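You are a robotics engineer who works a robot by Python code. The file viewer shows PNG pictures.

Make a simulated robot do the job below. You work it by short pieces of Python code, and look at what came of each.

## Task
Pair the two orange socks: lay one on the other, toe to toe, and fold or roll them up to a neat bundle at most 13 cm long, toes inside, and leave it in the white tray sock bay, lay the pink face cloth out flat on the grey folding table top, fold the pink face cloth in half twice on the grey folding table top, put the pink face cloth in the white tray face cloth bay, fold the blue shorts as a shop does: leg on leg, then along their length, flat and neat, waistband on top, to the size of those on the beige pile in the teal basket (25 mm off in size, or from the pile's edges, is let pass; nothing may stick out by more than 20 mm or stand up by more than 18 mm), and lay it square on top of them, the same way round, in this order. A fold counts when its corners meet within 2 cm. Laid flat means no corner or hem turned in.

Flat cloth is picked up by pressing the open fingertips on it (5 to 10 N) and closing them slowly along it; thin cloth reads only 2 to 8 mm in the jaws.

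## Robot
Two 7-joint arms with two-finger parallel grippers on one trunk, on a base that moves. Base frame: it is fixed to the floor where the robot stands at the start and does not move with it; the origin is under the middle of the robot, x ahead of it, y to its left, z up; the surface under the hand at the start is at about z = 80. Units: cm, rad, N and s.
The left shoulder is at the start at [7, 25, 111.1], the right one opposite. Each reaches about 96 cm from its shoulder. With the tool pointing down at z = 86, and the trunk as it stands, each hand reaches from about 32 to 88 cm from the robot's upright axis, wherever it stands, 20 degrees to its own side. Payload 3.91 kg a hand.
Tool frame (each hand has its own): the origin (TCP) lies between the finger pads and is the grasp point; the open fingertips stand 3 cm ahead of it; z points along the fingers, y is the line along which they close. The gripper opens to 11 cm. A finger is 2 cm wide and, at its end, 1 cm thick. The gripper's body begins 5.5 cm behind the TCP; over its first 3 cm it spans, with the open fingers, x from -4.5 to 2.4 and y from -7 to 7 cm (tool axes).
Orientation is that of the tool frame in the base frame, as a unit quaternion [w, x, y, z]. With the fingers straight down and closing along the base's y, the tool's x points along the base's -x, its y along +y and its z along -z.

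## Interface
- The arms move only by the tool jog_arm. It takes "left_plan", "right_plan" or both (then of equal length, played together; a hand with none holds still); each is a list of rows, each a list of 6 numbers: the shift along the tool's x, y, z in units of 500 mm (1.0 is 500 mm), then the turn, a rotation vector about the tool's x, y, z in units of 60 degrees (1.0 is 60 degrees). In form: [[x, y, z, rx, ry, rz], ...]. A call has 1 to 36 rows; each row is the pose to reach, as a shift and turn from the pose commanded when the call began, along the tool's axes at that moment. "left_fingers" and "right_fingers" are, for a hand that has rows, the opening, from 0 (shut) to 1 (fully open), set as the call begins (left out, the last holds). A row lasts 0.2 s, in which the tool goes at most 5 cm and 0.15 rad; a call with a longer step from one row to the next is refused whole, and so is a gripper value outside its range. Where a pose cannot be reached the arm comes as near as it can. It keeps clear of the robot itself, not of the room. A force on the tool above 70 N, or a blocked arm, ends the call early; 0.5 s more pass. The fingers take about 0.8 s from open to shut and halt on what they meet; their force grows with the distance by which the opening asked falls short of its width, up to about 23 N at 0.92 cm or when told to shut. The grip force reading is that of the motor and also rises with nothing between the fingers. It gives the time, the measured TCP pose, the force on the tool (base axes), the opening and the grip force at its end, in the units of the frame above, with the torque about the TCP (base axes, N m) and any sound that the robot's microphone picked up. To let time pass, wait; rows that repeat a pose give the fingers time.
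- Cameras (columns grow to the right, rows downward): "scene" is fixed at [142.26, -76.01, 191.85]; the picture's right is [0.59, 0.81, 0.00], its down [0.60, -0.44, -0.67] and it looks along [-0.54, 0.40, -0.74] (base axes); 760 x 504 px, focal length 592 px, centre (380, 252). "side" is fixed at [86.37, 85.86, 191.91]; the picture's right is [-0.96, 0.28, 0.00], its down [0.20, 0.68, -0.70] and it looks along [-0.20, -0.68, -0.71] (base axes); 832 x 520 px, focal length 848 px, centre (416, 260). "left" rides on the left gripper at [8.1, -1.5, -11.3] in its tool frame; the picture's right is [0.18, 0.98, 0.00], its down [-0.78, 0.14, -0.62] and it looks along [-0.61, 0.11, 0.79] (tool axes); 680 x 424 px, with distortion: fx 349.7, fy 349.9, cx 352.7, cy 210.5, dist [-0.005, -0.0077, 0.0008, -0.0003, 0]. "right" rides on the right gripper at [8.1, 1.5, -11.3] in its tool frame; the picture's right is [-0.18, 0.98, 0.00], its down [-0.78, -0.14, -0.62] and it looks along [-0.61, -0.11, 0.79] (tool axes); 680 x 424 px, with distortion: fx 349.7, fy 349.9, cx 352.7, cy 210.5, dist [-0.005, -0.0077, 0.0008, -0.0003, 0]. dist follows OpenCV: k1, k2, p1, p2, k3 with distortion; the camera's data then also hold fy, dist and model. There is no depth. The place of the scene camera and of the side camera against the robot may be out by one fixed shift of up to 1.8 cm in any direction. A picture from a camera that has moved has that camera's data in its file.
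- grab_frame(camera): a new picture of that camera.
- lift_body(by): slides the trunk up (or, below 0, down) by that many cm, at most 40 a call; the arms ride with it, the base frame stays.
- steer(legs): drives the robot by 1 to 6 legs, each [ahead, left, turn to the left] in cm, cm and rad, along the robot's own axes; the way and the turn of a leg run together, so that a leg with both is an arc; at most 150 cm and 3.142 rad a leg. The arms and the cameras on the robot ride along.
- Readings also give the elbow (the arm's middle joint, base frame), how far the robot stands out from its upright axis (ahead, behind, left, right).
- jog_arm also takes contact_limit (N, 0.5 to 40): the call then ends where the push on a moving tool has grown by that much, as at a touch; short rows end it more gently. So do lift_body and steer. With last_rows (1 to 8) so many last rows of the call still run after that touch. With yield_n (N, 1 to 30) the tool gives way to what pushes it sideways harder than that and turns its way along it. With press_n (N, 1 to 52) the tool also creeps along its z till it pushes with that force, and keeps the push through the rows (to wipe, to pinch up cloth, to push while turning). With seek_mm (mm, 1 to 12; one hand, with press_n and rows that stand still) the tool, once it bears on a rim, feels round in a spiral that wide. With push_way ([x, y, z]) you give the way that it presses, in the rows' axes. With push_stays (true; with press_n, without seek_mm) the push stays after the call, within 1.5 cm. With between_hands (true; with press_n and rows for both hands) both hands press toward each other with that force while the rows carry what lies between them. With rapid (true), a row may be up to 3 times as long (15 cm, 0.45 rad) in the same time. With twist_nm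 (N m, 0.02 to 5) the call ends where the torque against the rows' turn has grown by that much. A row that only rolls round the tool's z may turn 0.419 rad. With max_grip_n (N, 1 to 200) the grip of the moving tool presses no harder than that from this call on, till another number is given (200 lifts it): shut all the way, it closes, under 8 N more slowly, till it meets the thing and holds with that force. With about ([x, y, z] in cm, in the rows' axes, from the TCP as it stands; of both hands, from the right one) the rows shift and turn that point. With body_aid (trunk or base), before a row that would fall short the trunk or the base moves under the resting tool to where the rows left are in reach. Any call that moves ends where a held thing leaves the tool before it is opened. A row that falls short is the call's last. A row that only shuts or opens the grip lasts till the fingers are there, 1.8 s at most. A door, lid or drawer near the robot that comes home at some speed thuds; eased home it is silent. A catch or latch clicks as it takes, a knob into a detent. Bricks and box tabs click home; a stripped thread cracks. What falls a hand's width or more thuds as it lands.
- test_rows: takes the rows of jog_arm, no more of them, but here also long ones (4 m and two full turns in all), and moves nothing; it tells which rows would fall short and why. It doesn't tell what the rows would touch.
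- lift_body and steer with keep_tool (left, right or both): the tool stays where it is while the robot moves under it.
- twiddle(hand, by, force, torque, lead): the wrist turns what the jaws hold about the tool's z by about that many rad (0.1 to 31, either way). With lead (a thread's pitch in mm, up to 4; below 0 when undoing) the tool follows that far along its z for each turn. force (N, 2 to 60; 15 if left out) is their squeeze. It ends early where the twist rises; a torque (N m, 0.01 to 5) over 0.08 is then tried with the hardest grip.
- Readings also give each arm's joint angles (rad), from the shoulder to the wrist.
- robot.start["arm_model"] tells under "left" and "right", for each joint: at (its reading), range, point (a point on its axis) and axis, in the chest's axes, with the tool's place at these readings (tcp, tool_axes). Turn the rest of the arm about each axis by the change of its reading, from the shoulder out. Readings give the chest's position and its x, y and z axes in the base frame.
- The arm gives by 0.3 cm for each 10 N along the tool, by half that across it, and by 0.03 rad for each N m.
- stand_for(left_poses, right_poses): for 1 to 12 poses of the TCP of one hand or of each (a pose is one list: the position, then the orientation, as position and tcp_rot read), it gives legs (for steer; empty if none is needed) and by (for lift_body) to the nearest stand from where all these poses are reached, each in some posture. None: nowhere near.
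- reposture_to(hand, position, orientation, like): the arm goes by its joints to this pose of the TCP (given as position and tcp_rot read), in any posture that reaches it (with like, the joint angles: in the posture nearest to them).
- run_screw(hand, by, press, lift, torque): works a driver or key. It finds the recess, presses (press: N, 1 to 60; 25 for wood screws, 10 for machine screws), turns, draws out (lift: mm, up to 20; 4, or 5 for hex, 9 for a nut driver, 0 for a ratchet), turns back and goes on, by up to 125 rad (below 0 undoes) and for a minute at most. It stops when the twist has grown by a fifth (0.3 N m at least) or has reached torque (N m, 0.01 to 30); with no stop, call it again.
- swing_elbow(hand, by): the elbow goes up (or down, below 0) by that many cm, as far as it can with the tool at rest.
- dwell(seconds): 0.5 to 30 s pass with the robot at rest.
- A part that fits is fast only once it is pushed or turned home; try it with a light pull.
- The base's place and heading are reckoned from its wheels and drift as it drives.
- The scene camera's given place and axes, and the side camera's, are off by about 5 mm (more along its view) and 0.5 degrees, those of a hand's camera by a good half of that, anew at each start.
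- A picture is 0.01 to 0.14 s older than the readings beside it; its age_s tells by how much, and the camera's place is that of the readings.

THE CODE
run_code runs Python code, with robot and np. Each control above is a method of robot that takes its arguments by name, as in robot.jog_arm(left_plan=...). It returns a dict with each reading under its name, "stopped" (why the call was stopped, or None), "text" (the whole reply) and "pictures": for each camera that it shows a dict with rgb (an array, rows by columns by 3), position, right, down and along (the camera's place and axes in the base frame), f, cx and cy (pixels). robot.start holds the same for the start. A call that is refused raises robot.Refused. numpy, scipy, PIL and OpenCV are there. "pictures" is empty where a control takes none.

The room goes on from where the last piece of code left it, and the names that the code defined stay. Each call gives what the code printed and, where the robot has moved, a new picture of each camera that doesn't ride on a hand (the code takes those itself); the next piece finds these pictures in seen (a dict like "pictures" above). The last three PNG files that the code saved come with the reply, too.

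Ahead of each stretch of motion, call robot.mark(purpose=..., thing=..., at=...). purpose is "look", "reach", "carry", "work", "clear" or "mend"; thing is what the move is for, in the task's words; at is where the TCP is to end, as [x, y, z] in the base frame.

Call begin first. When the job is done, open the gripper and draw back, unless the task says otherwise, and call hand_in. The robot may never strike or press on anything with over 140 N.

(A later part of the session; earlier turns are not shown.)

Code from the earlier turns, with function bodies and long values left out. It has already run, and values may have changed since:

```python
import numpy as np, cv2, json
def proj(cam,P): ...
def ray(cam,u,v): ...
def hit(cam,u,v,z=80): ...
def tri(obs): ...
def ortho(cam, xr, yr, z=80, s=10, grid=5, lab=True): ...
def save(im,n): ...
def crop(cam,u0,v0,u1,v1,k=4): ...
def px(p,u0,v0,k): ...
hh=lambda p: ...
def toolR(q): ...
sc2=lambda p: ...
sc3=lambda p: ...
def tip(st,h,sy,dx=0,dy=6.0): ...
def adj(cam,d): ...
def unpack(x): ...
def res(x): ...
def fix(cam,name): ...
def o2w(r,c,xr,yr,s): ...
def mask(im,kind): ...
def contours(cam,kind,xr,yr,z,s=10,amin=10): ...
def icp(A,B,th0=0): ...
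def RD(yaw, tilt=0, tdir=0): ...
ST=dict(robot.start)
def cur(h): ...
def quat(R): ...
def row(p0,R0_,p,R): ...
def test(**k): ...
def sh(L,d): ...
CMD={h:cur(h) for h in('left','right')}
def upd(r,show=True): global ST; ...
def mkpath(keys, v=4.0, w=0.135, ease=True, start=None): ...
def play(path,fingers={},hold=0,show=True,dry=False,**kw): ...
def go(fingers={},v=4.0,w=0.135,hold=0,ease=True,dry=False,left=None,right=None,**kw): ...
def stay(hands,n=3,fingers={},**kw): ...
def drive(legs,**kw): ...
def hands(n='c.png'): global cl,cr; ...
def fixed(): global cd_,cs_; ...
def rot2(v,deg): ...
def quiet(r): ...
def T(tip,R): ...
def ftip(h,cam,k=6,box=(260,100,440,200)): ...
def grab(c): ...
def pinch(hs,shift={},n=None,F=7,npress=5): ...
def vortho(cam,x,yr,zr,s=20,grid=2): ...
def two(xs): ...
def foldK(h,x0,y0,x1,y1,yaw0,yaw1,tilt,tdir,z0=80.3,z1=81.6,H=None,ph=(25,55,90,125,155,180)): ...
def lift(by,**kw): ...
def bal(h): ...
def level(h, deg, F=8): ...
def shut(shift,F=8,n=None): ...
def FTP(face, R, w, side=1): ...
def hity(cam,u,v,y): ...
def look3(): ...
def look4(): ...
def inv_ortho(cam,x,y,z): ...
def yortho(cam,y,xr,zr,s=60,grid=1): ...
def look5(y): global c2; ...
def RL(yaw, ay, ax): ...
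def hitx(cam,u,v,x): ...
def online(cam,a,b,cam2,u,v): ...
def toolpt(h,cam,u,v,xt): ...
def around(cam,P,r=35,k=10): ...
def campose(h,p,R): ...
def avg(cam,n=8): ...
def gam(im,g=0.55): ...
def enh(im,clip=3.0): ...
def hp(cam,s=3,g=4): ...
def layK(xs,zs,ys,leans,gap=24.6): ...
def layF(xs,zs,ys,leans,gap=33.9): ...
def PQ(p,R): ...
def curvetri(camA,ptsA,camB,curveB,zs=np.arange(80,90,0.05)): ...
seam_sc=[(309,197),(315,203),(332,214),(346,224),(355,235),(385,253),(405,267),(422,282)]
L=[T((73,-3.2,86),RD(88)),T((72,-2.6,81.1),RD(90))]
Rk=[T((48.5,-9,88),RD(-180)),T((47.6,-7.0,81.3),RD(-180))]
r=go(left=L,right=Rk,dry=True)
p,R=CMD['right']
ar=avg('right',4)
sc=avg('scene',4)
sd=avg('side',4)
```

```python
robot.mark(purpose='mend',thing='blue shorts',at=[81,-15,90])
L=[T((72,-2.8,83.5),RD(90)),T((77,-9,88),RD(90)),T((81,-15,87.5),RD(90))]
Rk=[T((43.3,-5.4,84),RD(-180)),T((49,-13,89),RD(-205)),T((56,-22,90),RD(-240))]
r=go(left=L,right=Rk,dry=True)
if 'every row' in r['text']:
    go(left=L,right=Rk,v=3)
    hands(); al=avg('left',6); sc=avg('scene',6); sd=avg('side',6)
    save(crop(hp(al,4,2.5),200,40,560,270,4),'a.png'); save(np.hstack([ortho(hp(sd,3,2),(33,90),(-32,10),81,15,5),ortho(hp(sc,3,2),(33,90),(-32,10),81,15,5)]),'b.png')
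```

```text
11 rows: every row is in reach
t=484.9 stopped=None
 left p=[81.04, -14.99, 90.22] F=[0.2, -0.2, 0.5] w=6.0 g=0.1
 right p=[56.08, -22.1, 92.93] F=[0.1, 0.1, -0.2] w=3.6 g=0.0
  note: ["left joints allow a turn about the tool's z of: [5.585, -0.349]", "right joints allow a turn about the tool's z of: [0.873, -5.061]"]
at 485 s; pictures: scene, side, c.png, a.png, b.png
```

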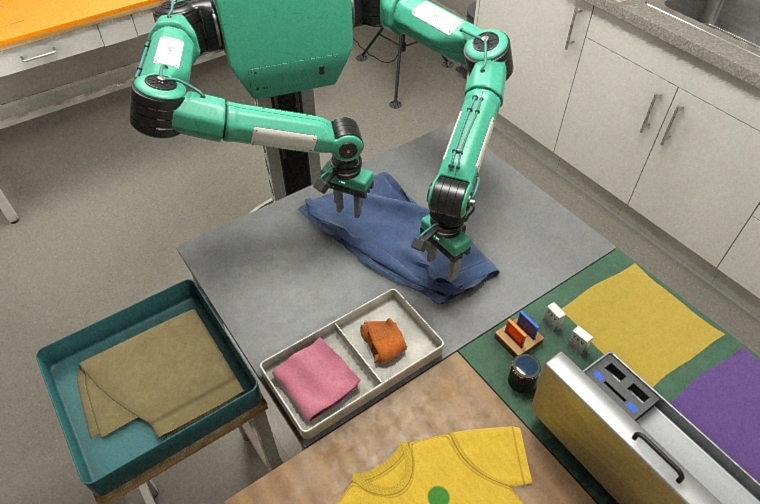

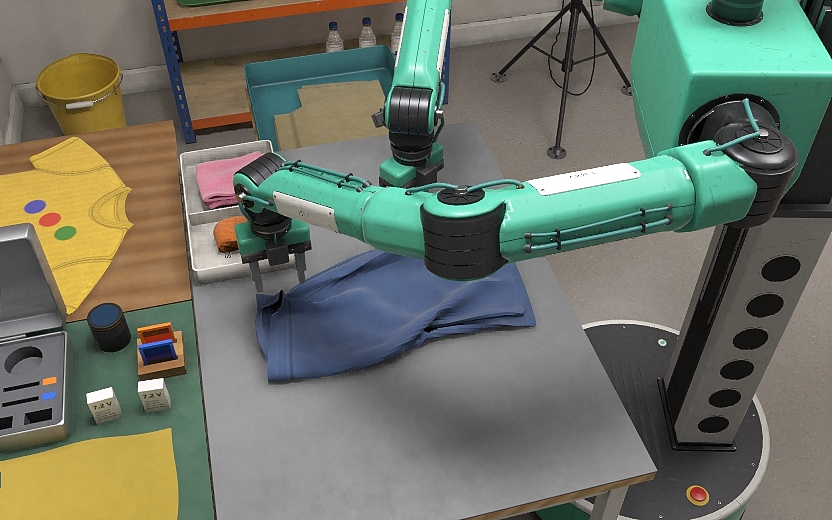

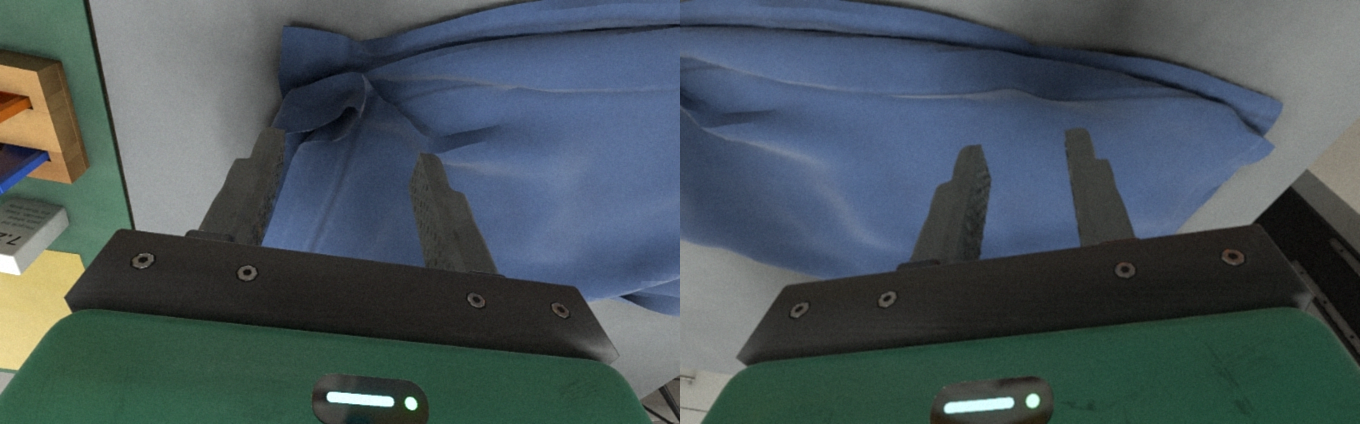

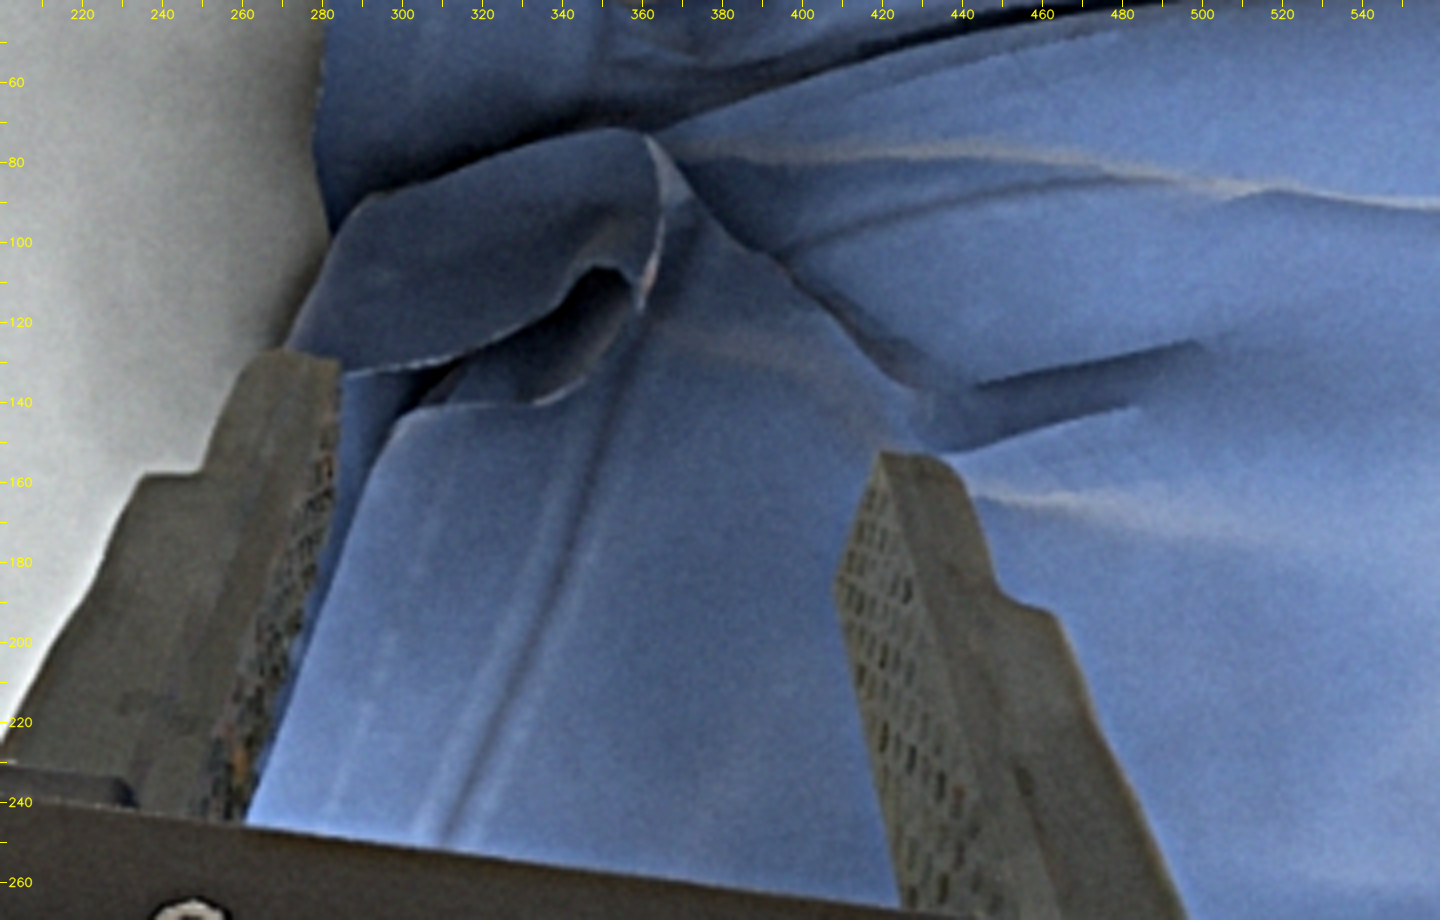

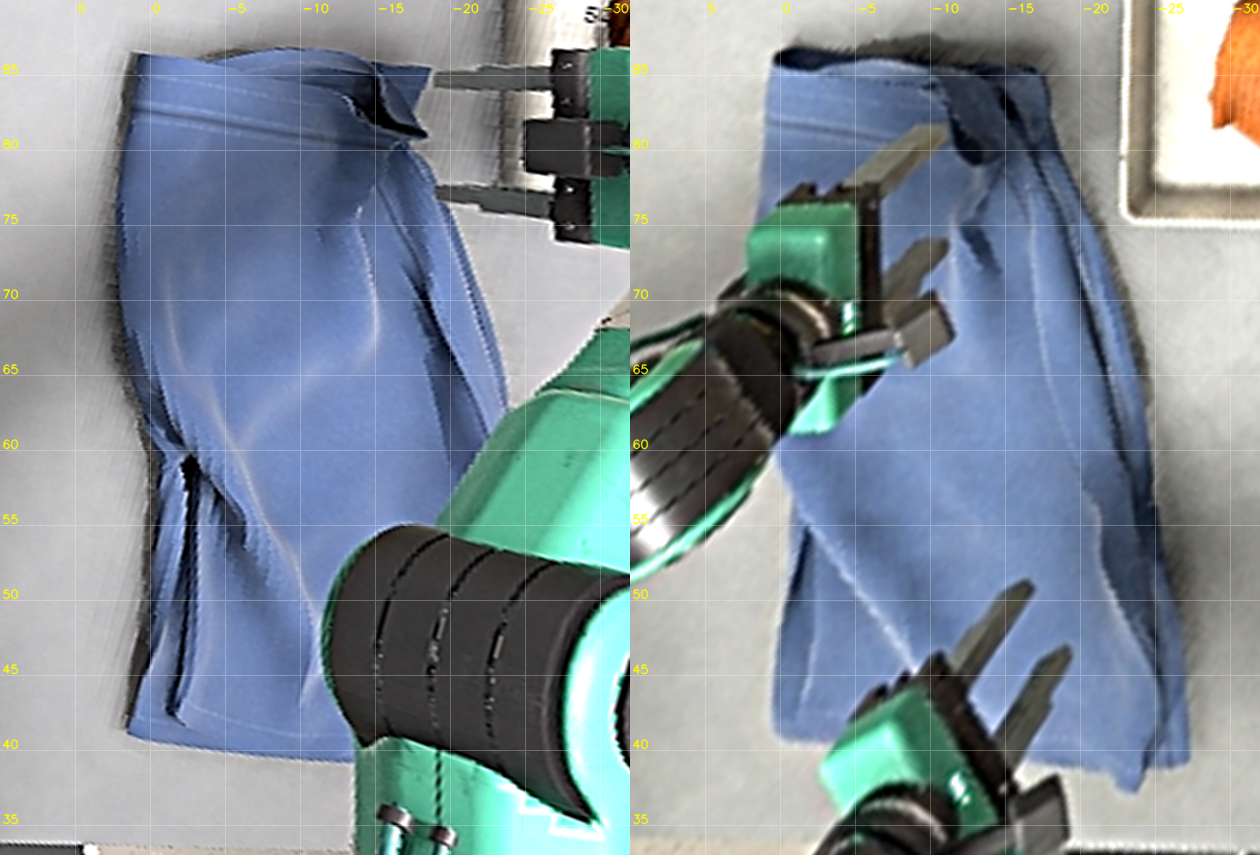

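```python
save(np.hstack([crop(hp(sd,2,2),248,280,300,335,14),crop(hp(sc,2,2),420,265,472,320,14)]),'a.png')
for n,a in [('seam base',(362,74)),('tip',(360,117)),('notch',(349,106)),('G curl',(335,140)),('G edge',(302,143)),('F edge',(310,130)),('F fold',(292,88))]:
    print(n,[(z,np.round(hit(al,*a,z),1).tolist(),np.round(proj(sd,hit(al,*a,z)),0).tolist(),np.round(proj(sc,hit(al,*a,z)),0).tolist()) for z in (81.5,83,84.5)])
```

```text
seam base [(81.5, [80.8, -17.3, 81.5], [283.0, 292.0], [427.0, 290.0]), (83, [81.0, -17.7, 83.0], [281.0, 285.0], [427.0, 287.0]), (84.5, [81.1, -18.1, 84.5], [279.0, 277.0], [426.0, 284.0])]
tip [(81.5, [80.5, -14.8, 81.5], [287.0, 302.0], [435.0, 284.0]), (83, [80.6, -15.4, 83.0], [285.0, 294.0], [433.0, 282.0]), (84.5, [80.8, -16.0, 84.5], [283.0, 285.0], [432.0, 279.0])]
notch [(81.5, [81.2, -15.3, 81.5], [282.0, 301.0], [435.0, 287.0]), (83, [81.3, -15.9, 83.0], [280.0, 293.0], [434.0, 285.0]), (84.5, [81.4, -16.5, 84.5], [278.0, 284.0], [432.0, 282.0])]
G curl [(81.5, [81.7, -13.0, 81.5], [282.0, 311.0], [444.0, 284.0]), (83, [81.8, -13.8, 83.0], [280.0, 302.0], [442.0, 282.0]), (84.5, [81.8, -14.5, 84.5], [278.0, 293.0], [440.0, 279.0])]
G edge [(81.5, [83.8, -12.4, 81.5], [271.0, 316.0], [452.0, 288.0]), (83, [83.7, -13.2, 83.0], [270.0, 307.0], [449.0, 286.0]), (84.5, [83.6, -14.0, 84.5], [268.0, 297.0], [447.0, 283.0])]
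F edge [(81.5, [83.4, -13.4, 81.5], [272.0, 311.0], [447.0, 289.0]), (83, [83.3, -14.1, 83.0], [271.0, 302.0], [445.0, 286.0]), (84.5, [83.2, -14.9, 84.5], [270.0, 293.0], [443.0, 284.0])]
F fold [(81.5, [84.6, -15.8, 81.5], [263.0, 303.0], [443.0, 298.0]), (83, [84.5, -16.3, 83.0], [262.0, 294.0], [441.0, 294.0]), (84.5, [84.3, -16.9, 84.5], [261.0, 286.0], [439.0, 291.0])]
at 485 s; pictures: a.png
```

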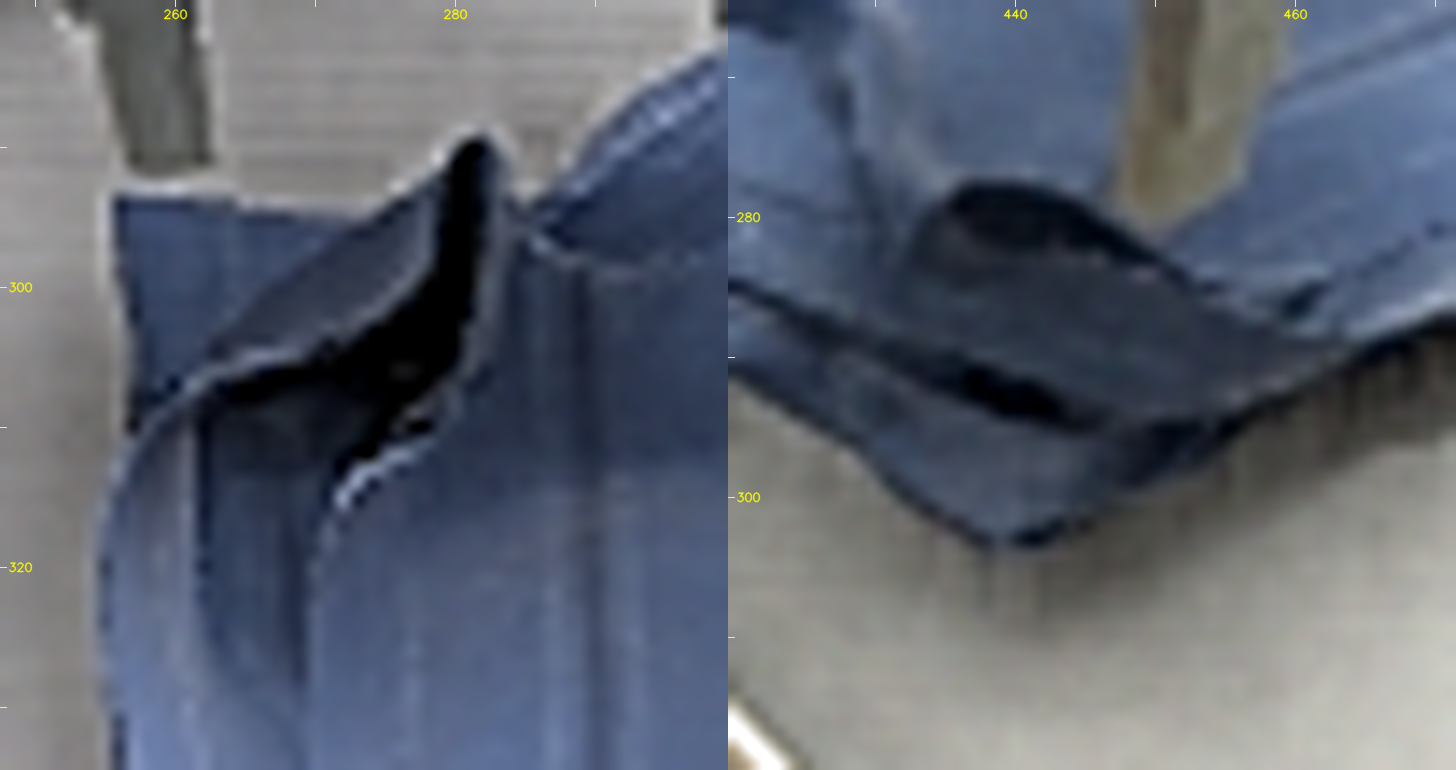

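```python
go(left=[T((81.5,-15.6,84.5),RD(90)),T((81.4,-15.6,81.8),RD(90))],fingers={'left':3.6},v=2)
p0,R=CMD['left']
play({'left':[(p0,R)]*8},fingers={'left':0},max_grip_n=7)
stay(['left'],2,fingers={'left':0},max_grip_n=200)
hands(); al=avg('left',4); save(crop(hp(al,4,2.5),200,40,560,270,4),'a.png')
for l in (22,15,8):
    go(left=[T((82,-16.2,82.3),RD(90,l/2,180)),T((83.1,-16.7,81.6),RD(90,l,180))],dry=True)
```

```text
t=487.1 stopped=None
 left p=[81.46, -15.53, 84.5] F=[0.0, 0.0, 1.1] w=3.6 g=0.2
 right p=[56.04, -22.07, 92.92] F=[-0.2, 0.2, 0.0] w=3.6 g=0.1
  note: ["left joints allow a turn about the tool's z of: [5.411, -0.524]"]
t=491.1 stopped=None
 left p=[81.48, -15.59, 84.48] F=[0.7, 0.3, 1.1] w=0.35 g=7.6
 right p=[56.03, -22.07, 92.92] F=[-0.1, 0.1, -0.1] w=3.6 g=0.1
  note: ["left joints allow a turn about the tool's z of: [5.411, -0.524]"]
t=491.6 stopped=None
 left p=[81.48, -15.6, 84.49] F=[0.7, 0.4, 1.1] w=0.3 g=22.8
 right p=[56.04, -22.07, 92.92] F=[-0.1, 0.0, -0.2] w=3.6 g=0.2
  note: ["left joints allow a turn about the tool's z of: [5.411, -0.524]"]
5 rows: left hand would fall short: row 4, 5 (row 4: the arm is stretched; short by 0.4 cm and 0.035 rad; no clear posture reaches the last pose from here; it does with the base 10.0 cm ahead and 0.0 to the left; it does with the tool turned by [0.0, -0.524, 0.0] rad about the base axes; with body_aid the robot looks for a place from which the rows are in reach)
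4 rows: every row is in reach
3 rows: every row is in reach
at 492 s; pictures: scene, side, c.png, a.png
```

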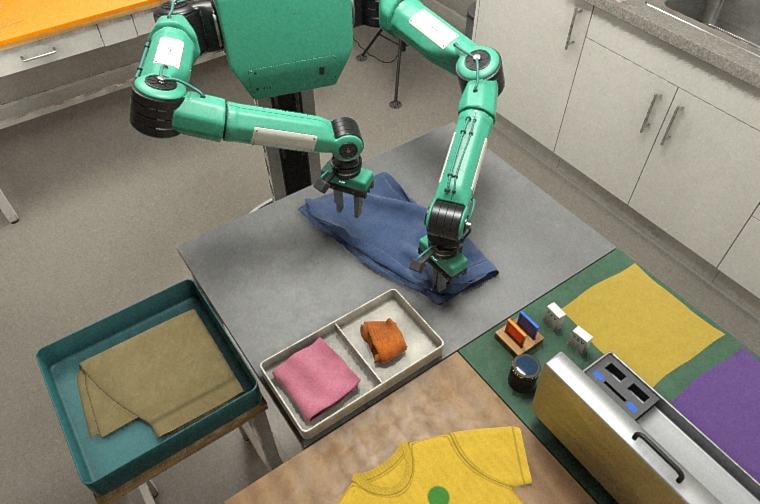

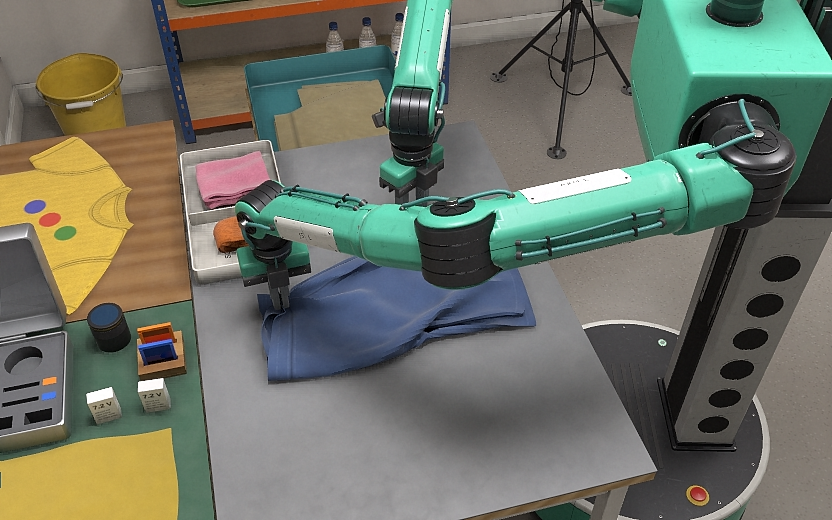

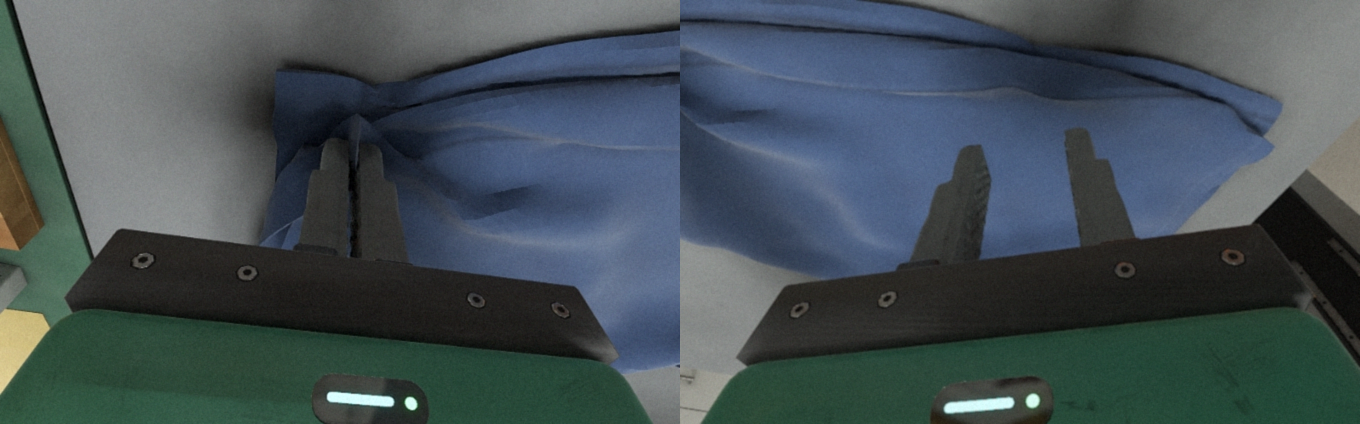

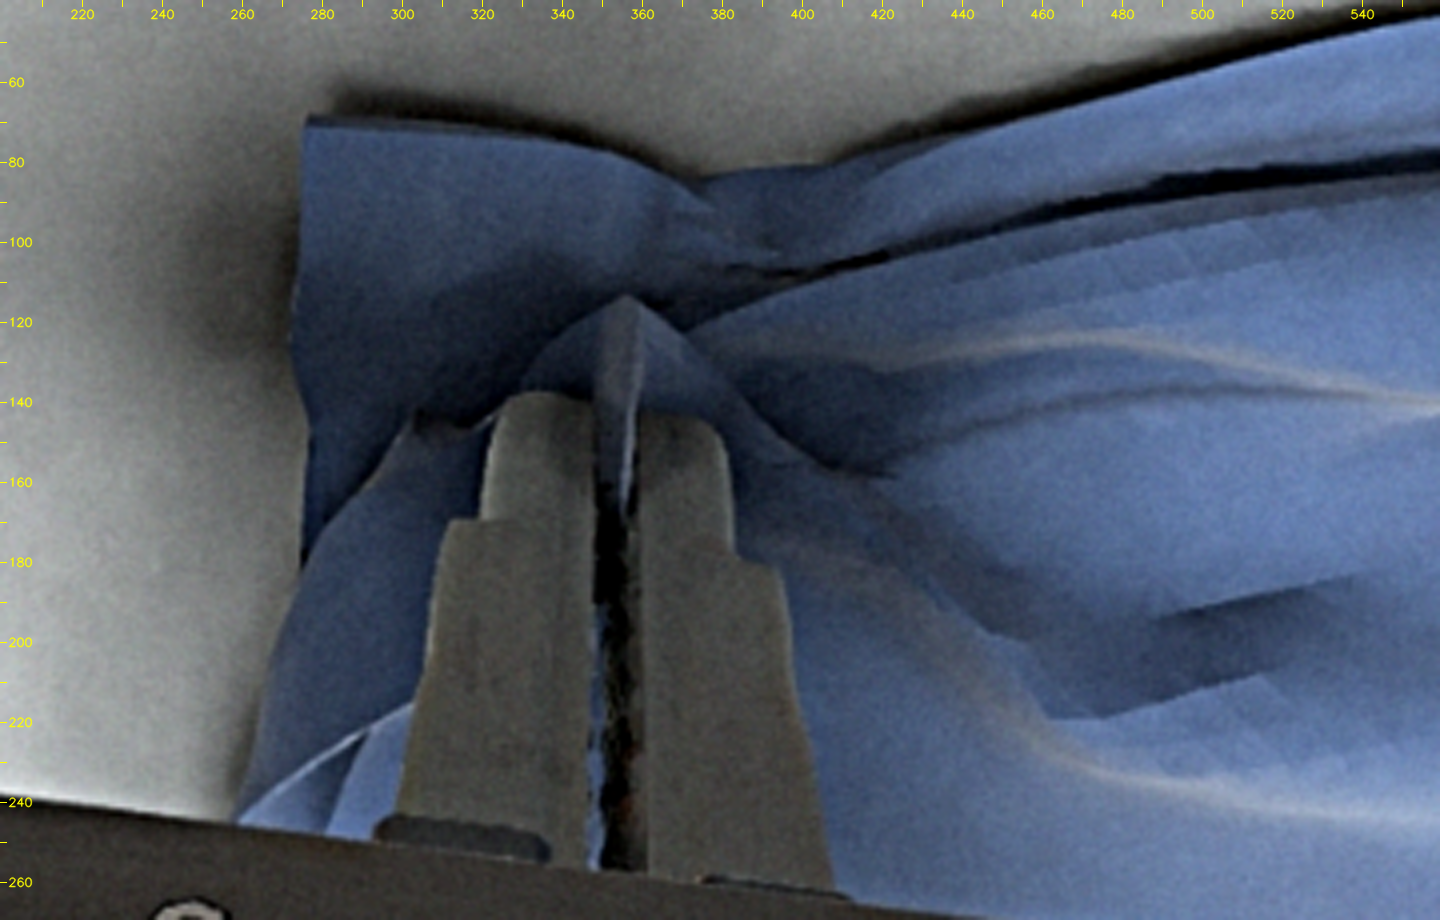

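```python
print(hit(al,276,69,81.6),hit(al,356,114,81.8),hit(al,356,114,83),hit(al,374,85,80.8))
```

```text
[ 85.09603759 -19.14116961  81.6       ] [ 81.68819013 -17.96024269  81.8       ] [ 81.78657523 -18.44964412  83.        ] [ 81.08653008 -18.95729613  80.8       ]
at 492 s; pictures: none, as the robot has not moved
```

```python
go(left=[T((82.1,-16.4,82.3),RD(90,8,180)),T((83.1,-16.8,81.6),RD(90,15,180))],v=0.8,w=0.08)
ks=[T((83.6,-16.8,81.0),RD(90,12,180)),T((85.2,-16.8,80.85),RD(90,6,180)),T((86.6,-16.8,80.9),RD(90,0,180))]
r=go(left=ks,dry=True,v=0.7)
if 'every row' in r['text']:
    go(left=ks,fingers={'left':3.2},v=0.7)
hands(); al=avg('left',4); sd=avg('side',4); sc=avg('scene',4)
save(crop(hp(al,4,2.5),240,20,600,270,4),'a.png'); save(np.hstack([crop(hp(sd,2,2),235,265,325,385,7),crop(hp(sc,2,2),405,210,510,315,8)]),'b.png')
```

```text
t=493.4 stopped=None
 left p=[84.19, -16.86, 84.14] F=[-0.7, 0.4, 1.5] w=0.3 g=23.2
 right p=[56.03, -22.08, 92.93] F=[-0.1, 0.5, -0.2] w=3.6 g=0.0
  note: ["left joints allow a turn about the tool's z of: [5.061, -0.873]"]
6 rows: every row is in reach
t=495.1 stopped=None
 left p=[86.64, -16.78, 83.6] F=[-1.4, -0.1, 2.7] w=3.25 g=0.6
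 right p=[56.02, -22.09, 92.93] F=[-0.1, 0.1, -0.3] w=3.6 g=0.1
  note: ["left joints allow a turn about the tool's z of: [5.236, -0.698]"]
at 495 s; pictures: scene, side, c.png, a.png, b.png
```

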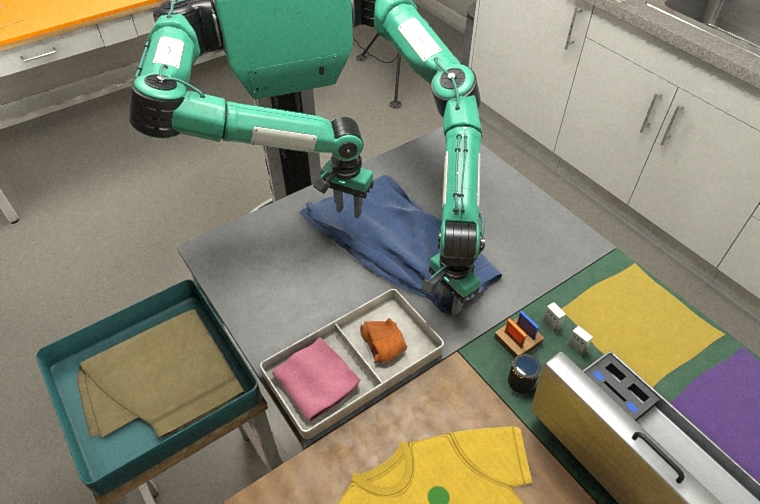

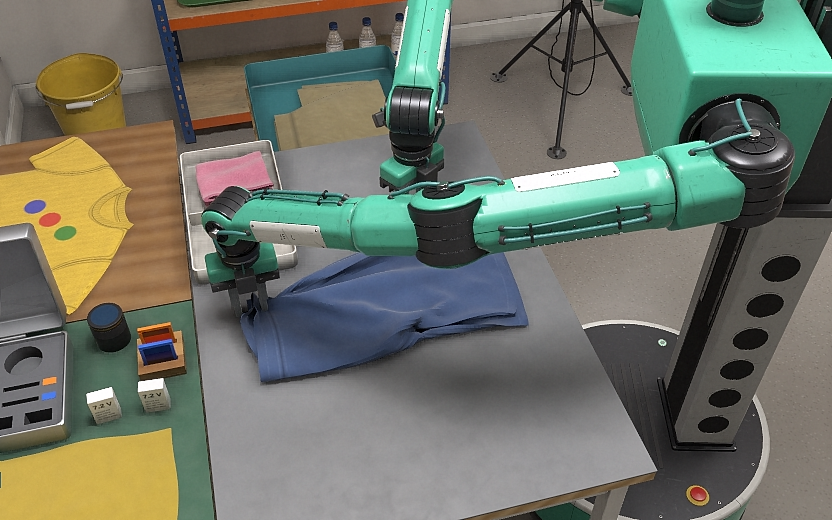

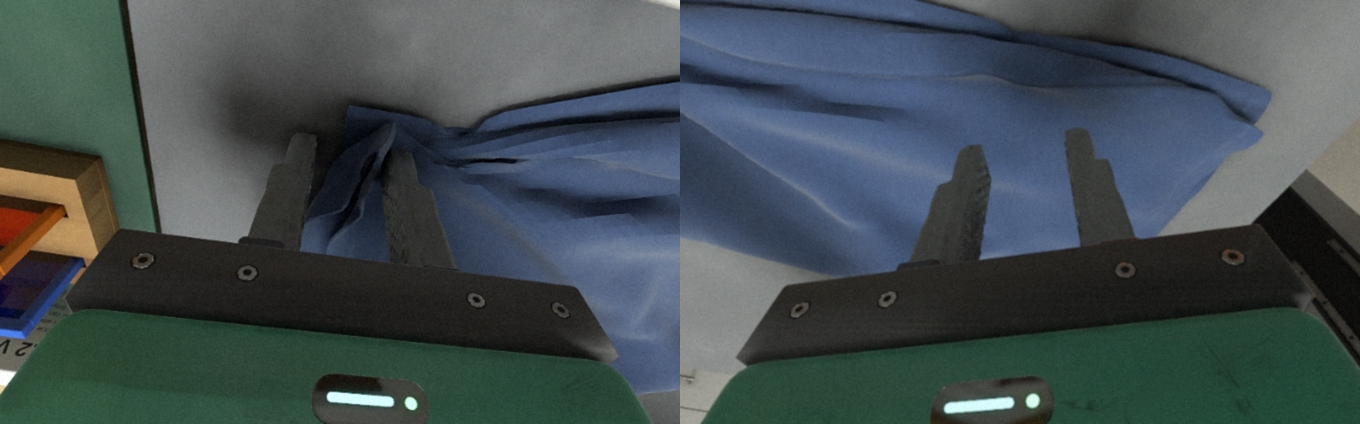

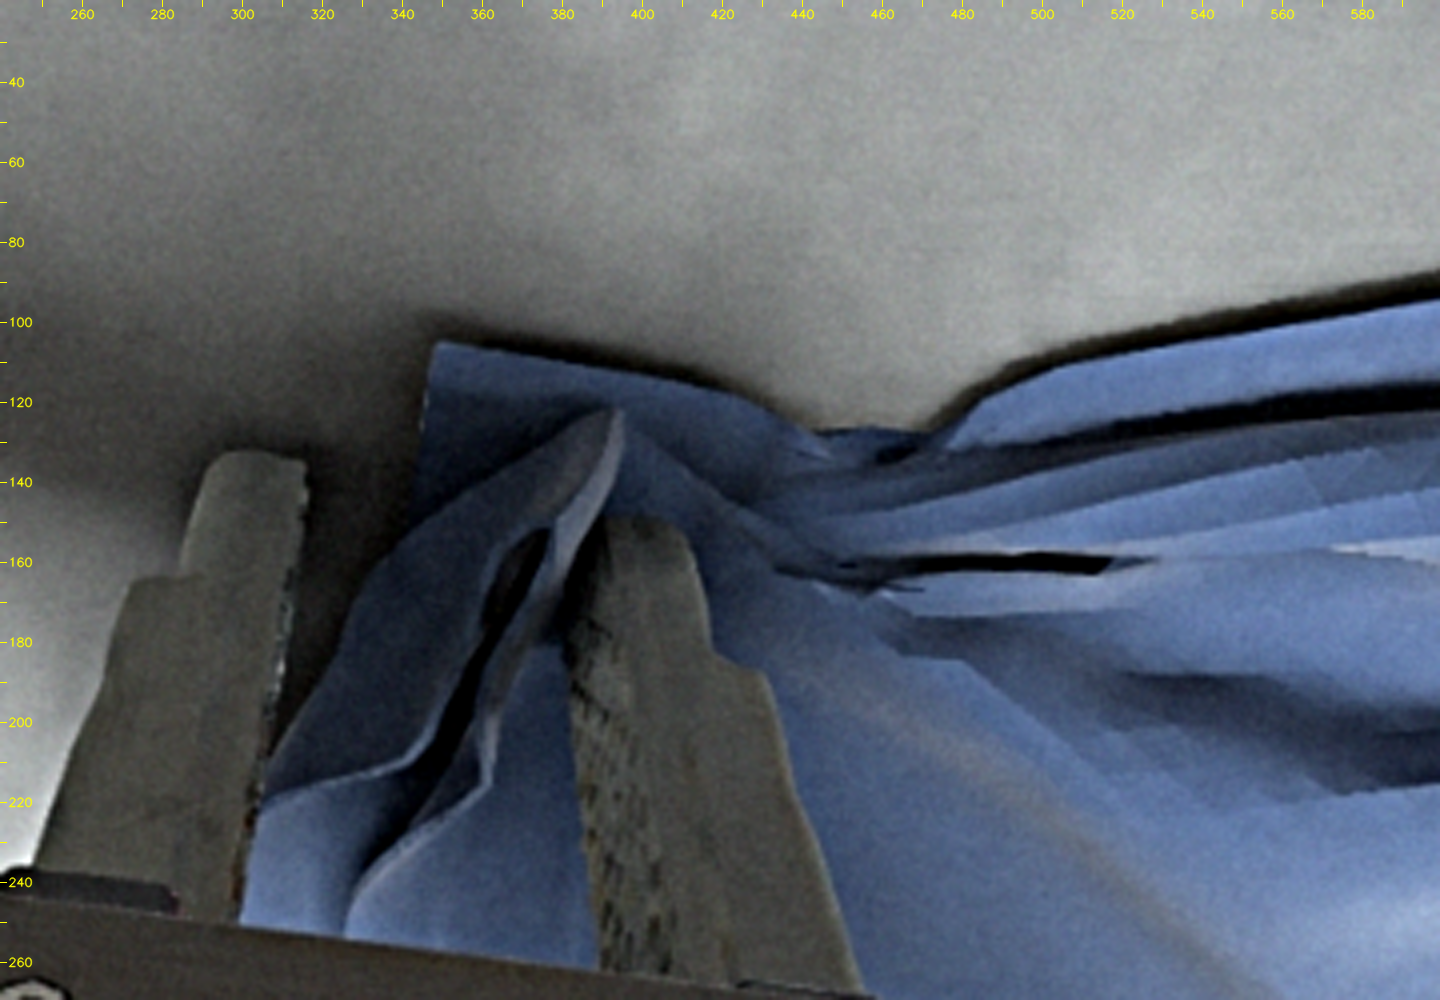

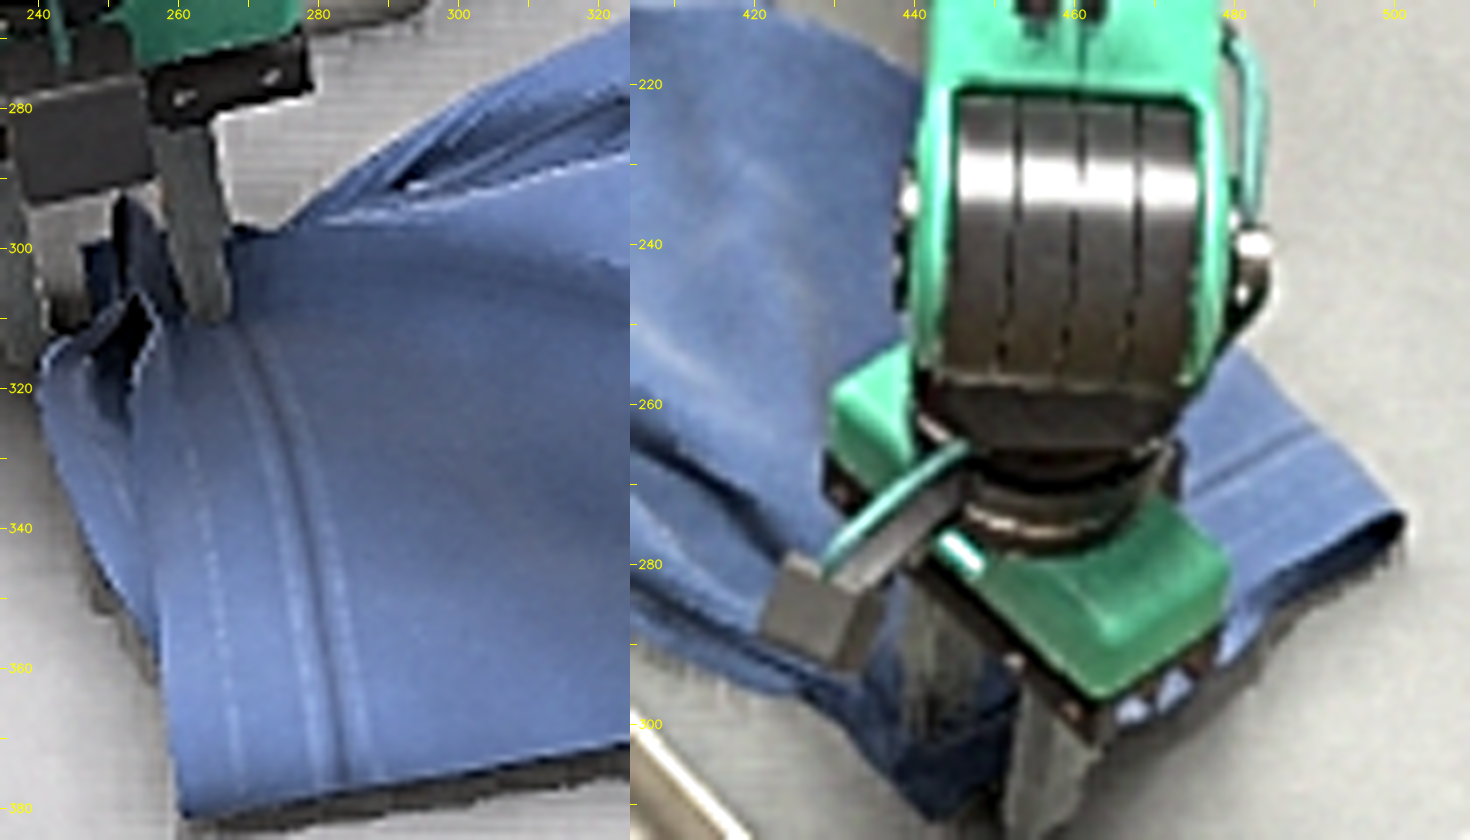

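```python
print(cur('left'),cur('right'))
```

```text
(array([ 86.64, -16.78,  83.6 ]), array([[-2.82882602e-03, -9.99979994e-01, -5.65765203e-03],
       [-9.99995999e-01,  2.82882602e-03,  8.00233668e-06],
       [ 8.00233668e-06,  5.65765203e-03, -9.99983995e-01]])) (array([ 56.02, -22.09,  92.93]), array([[ 0.499974  , -0.86603918, -0.00146405],
       [-0.86602318, -0.499974  ,  0.0054642 ],
       [-0.0054642 , -0.00146405, -0.999984  ]]))
at 495 s; pictures: none, as the robot has not moved
```

```python
fixed(); hands()
cs_=avg('scene',4); cd_=avg('side',4)
save(np.hstack([ortho(hp(cs_),(35,97),(-35,12),80,12),ortho(hp(cd_),(35,97),(-35,12),80,12)]),'a.png')
print(proj(cs_,np.array([86,-17,81.])),proj(cd_,np.array([86,-17,81.])))
u,v=proj(cs_,np.array([80,-14,81.])).astype(int); a=crop(hp(cs_),u-60,v-50,u+60,v+50,6)
u,v=proj(cd_,np.array([80,-14,81.])).astype(int); b=crop(hp(cd_),u-60,v-50,u+60,v+50,6)
save(np.hstack([a,b]),'b.png')
```

```text
[442.64949651 305.28566261] [253.9837164  301.34603738]
at 495 s; pictures: c.png, a.png, b.png
```

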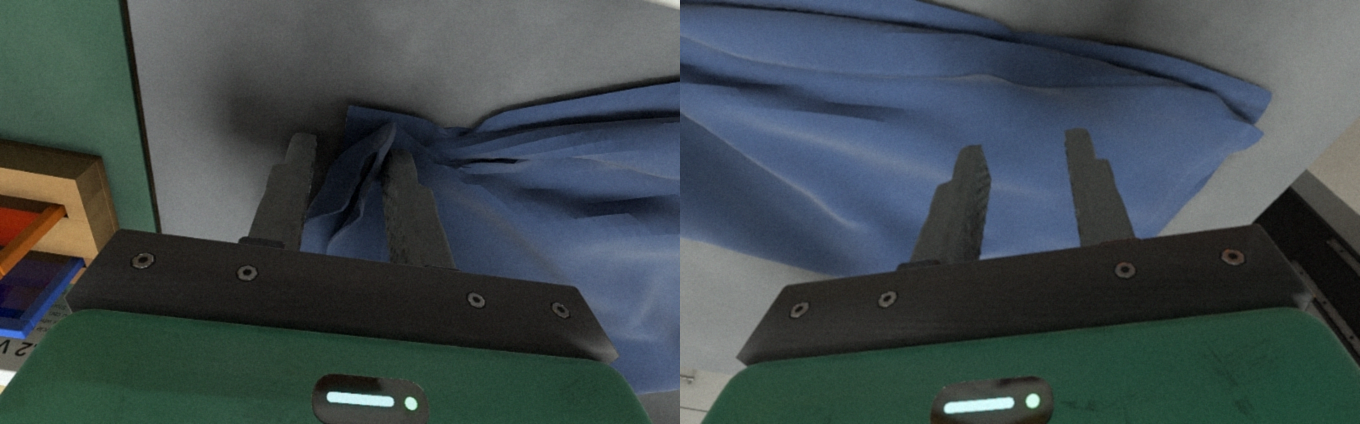

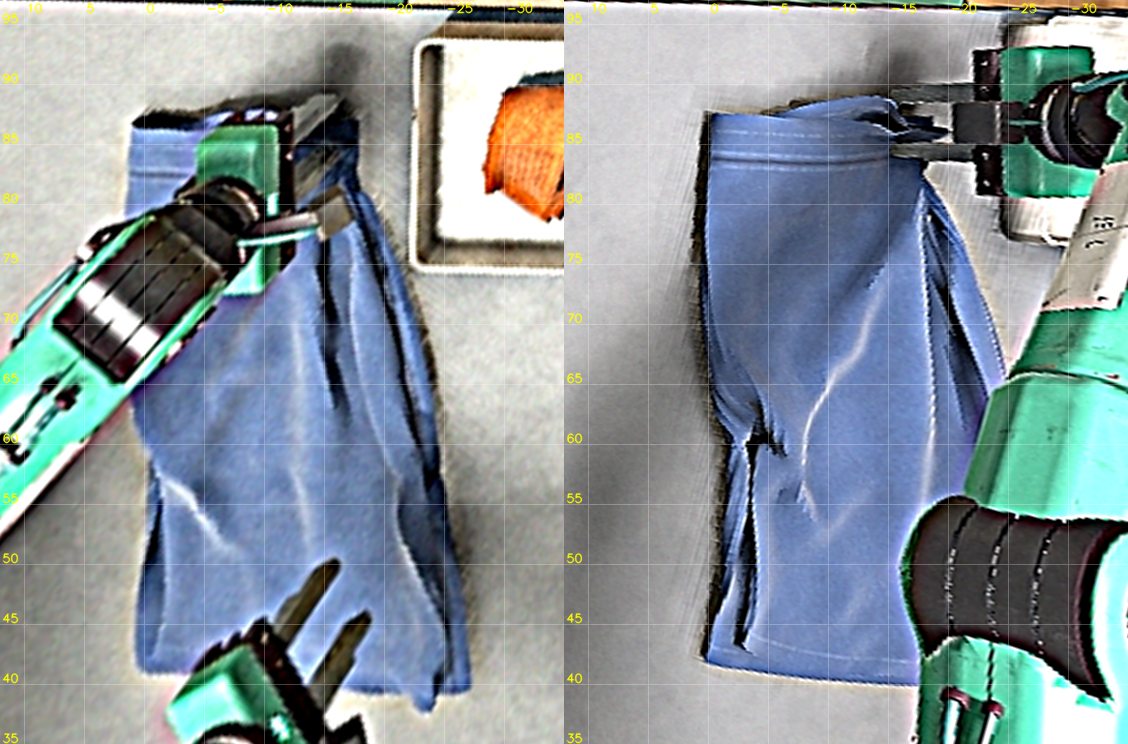

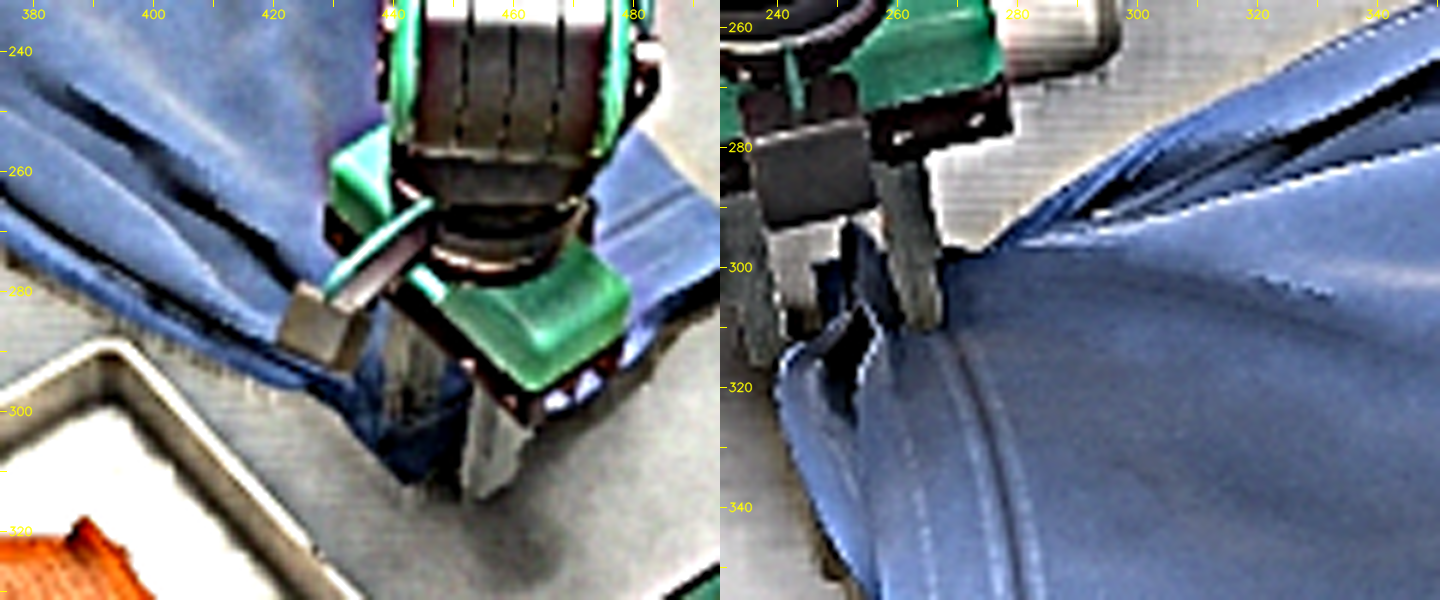

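```python
robot.mark(purpose='mend',thing='blue shorts: lay the standing waistband corner flat',at=[88.6,-17.1,83.4])
R=RD(90)
r=go(left=[((86.6,-16.9,84.7),R),((87.6,-17.1,84.9),R),((88.5,-17.1,84.3),R),((88.6,-17.1,83.75),R)],v=0.7)
print(ST['left_wrist_force'])
hands(); fixed()
u,v=proj(cd_,np.array([80,-14,81.])).astype(int); b=crop(hp(cd_),u-60,v-50,u+60,v+50,6)
u,v=proj(cs_,np.array([80,-14,81.])).astype(int); a=crop(hp(cs_),u-60,v-50,u+60,v+50,6)
save(np.hstack([a,b]),'b.png')
```

```text
t=496.9 stopped=None
 left p=[88.84, -17.13, 83.52] F=[-0.7, 0.0, 3.0] w=3.23 g=0.1
 right p=[56.02, -22.09, 92.94] F=[0.0, 0.1, -0.4] w=3.6 g=0.0
  note: ["left joints allow a turn about the tool's z of: [5.061, -0.873]"]
[-0.7, 0.0, 3.0]
at 497 s; pictures: scene, side, c.png, b.png
```

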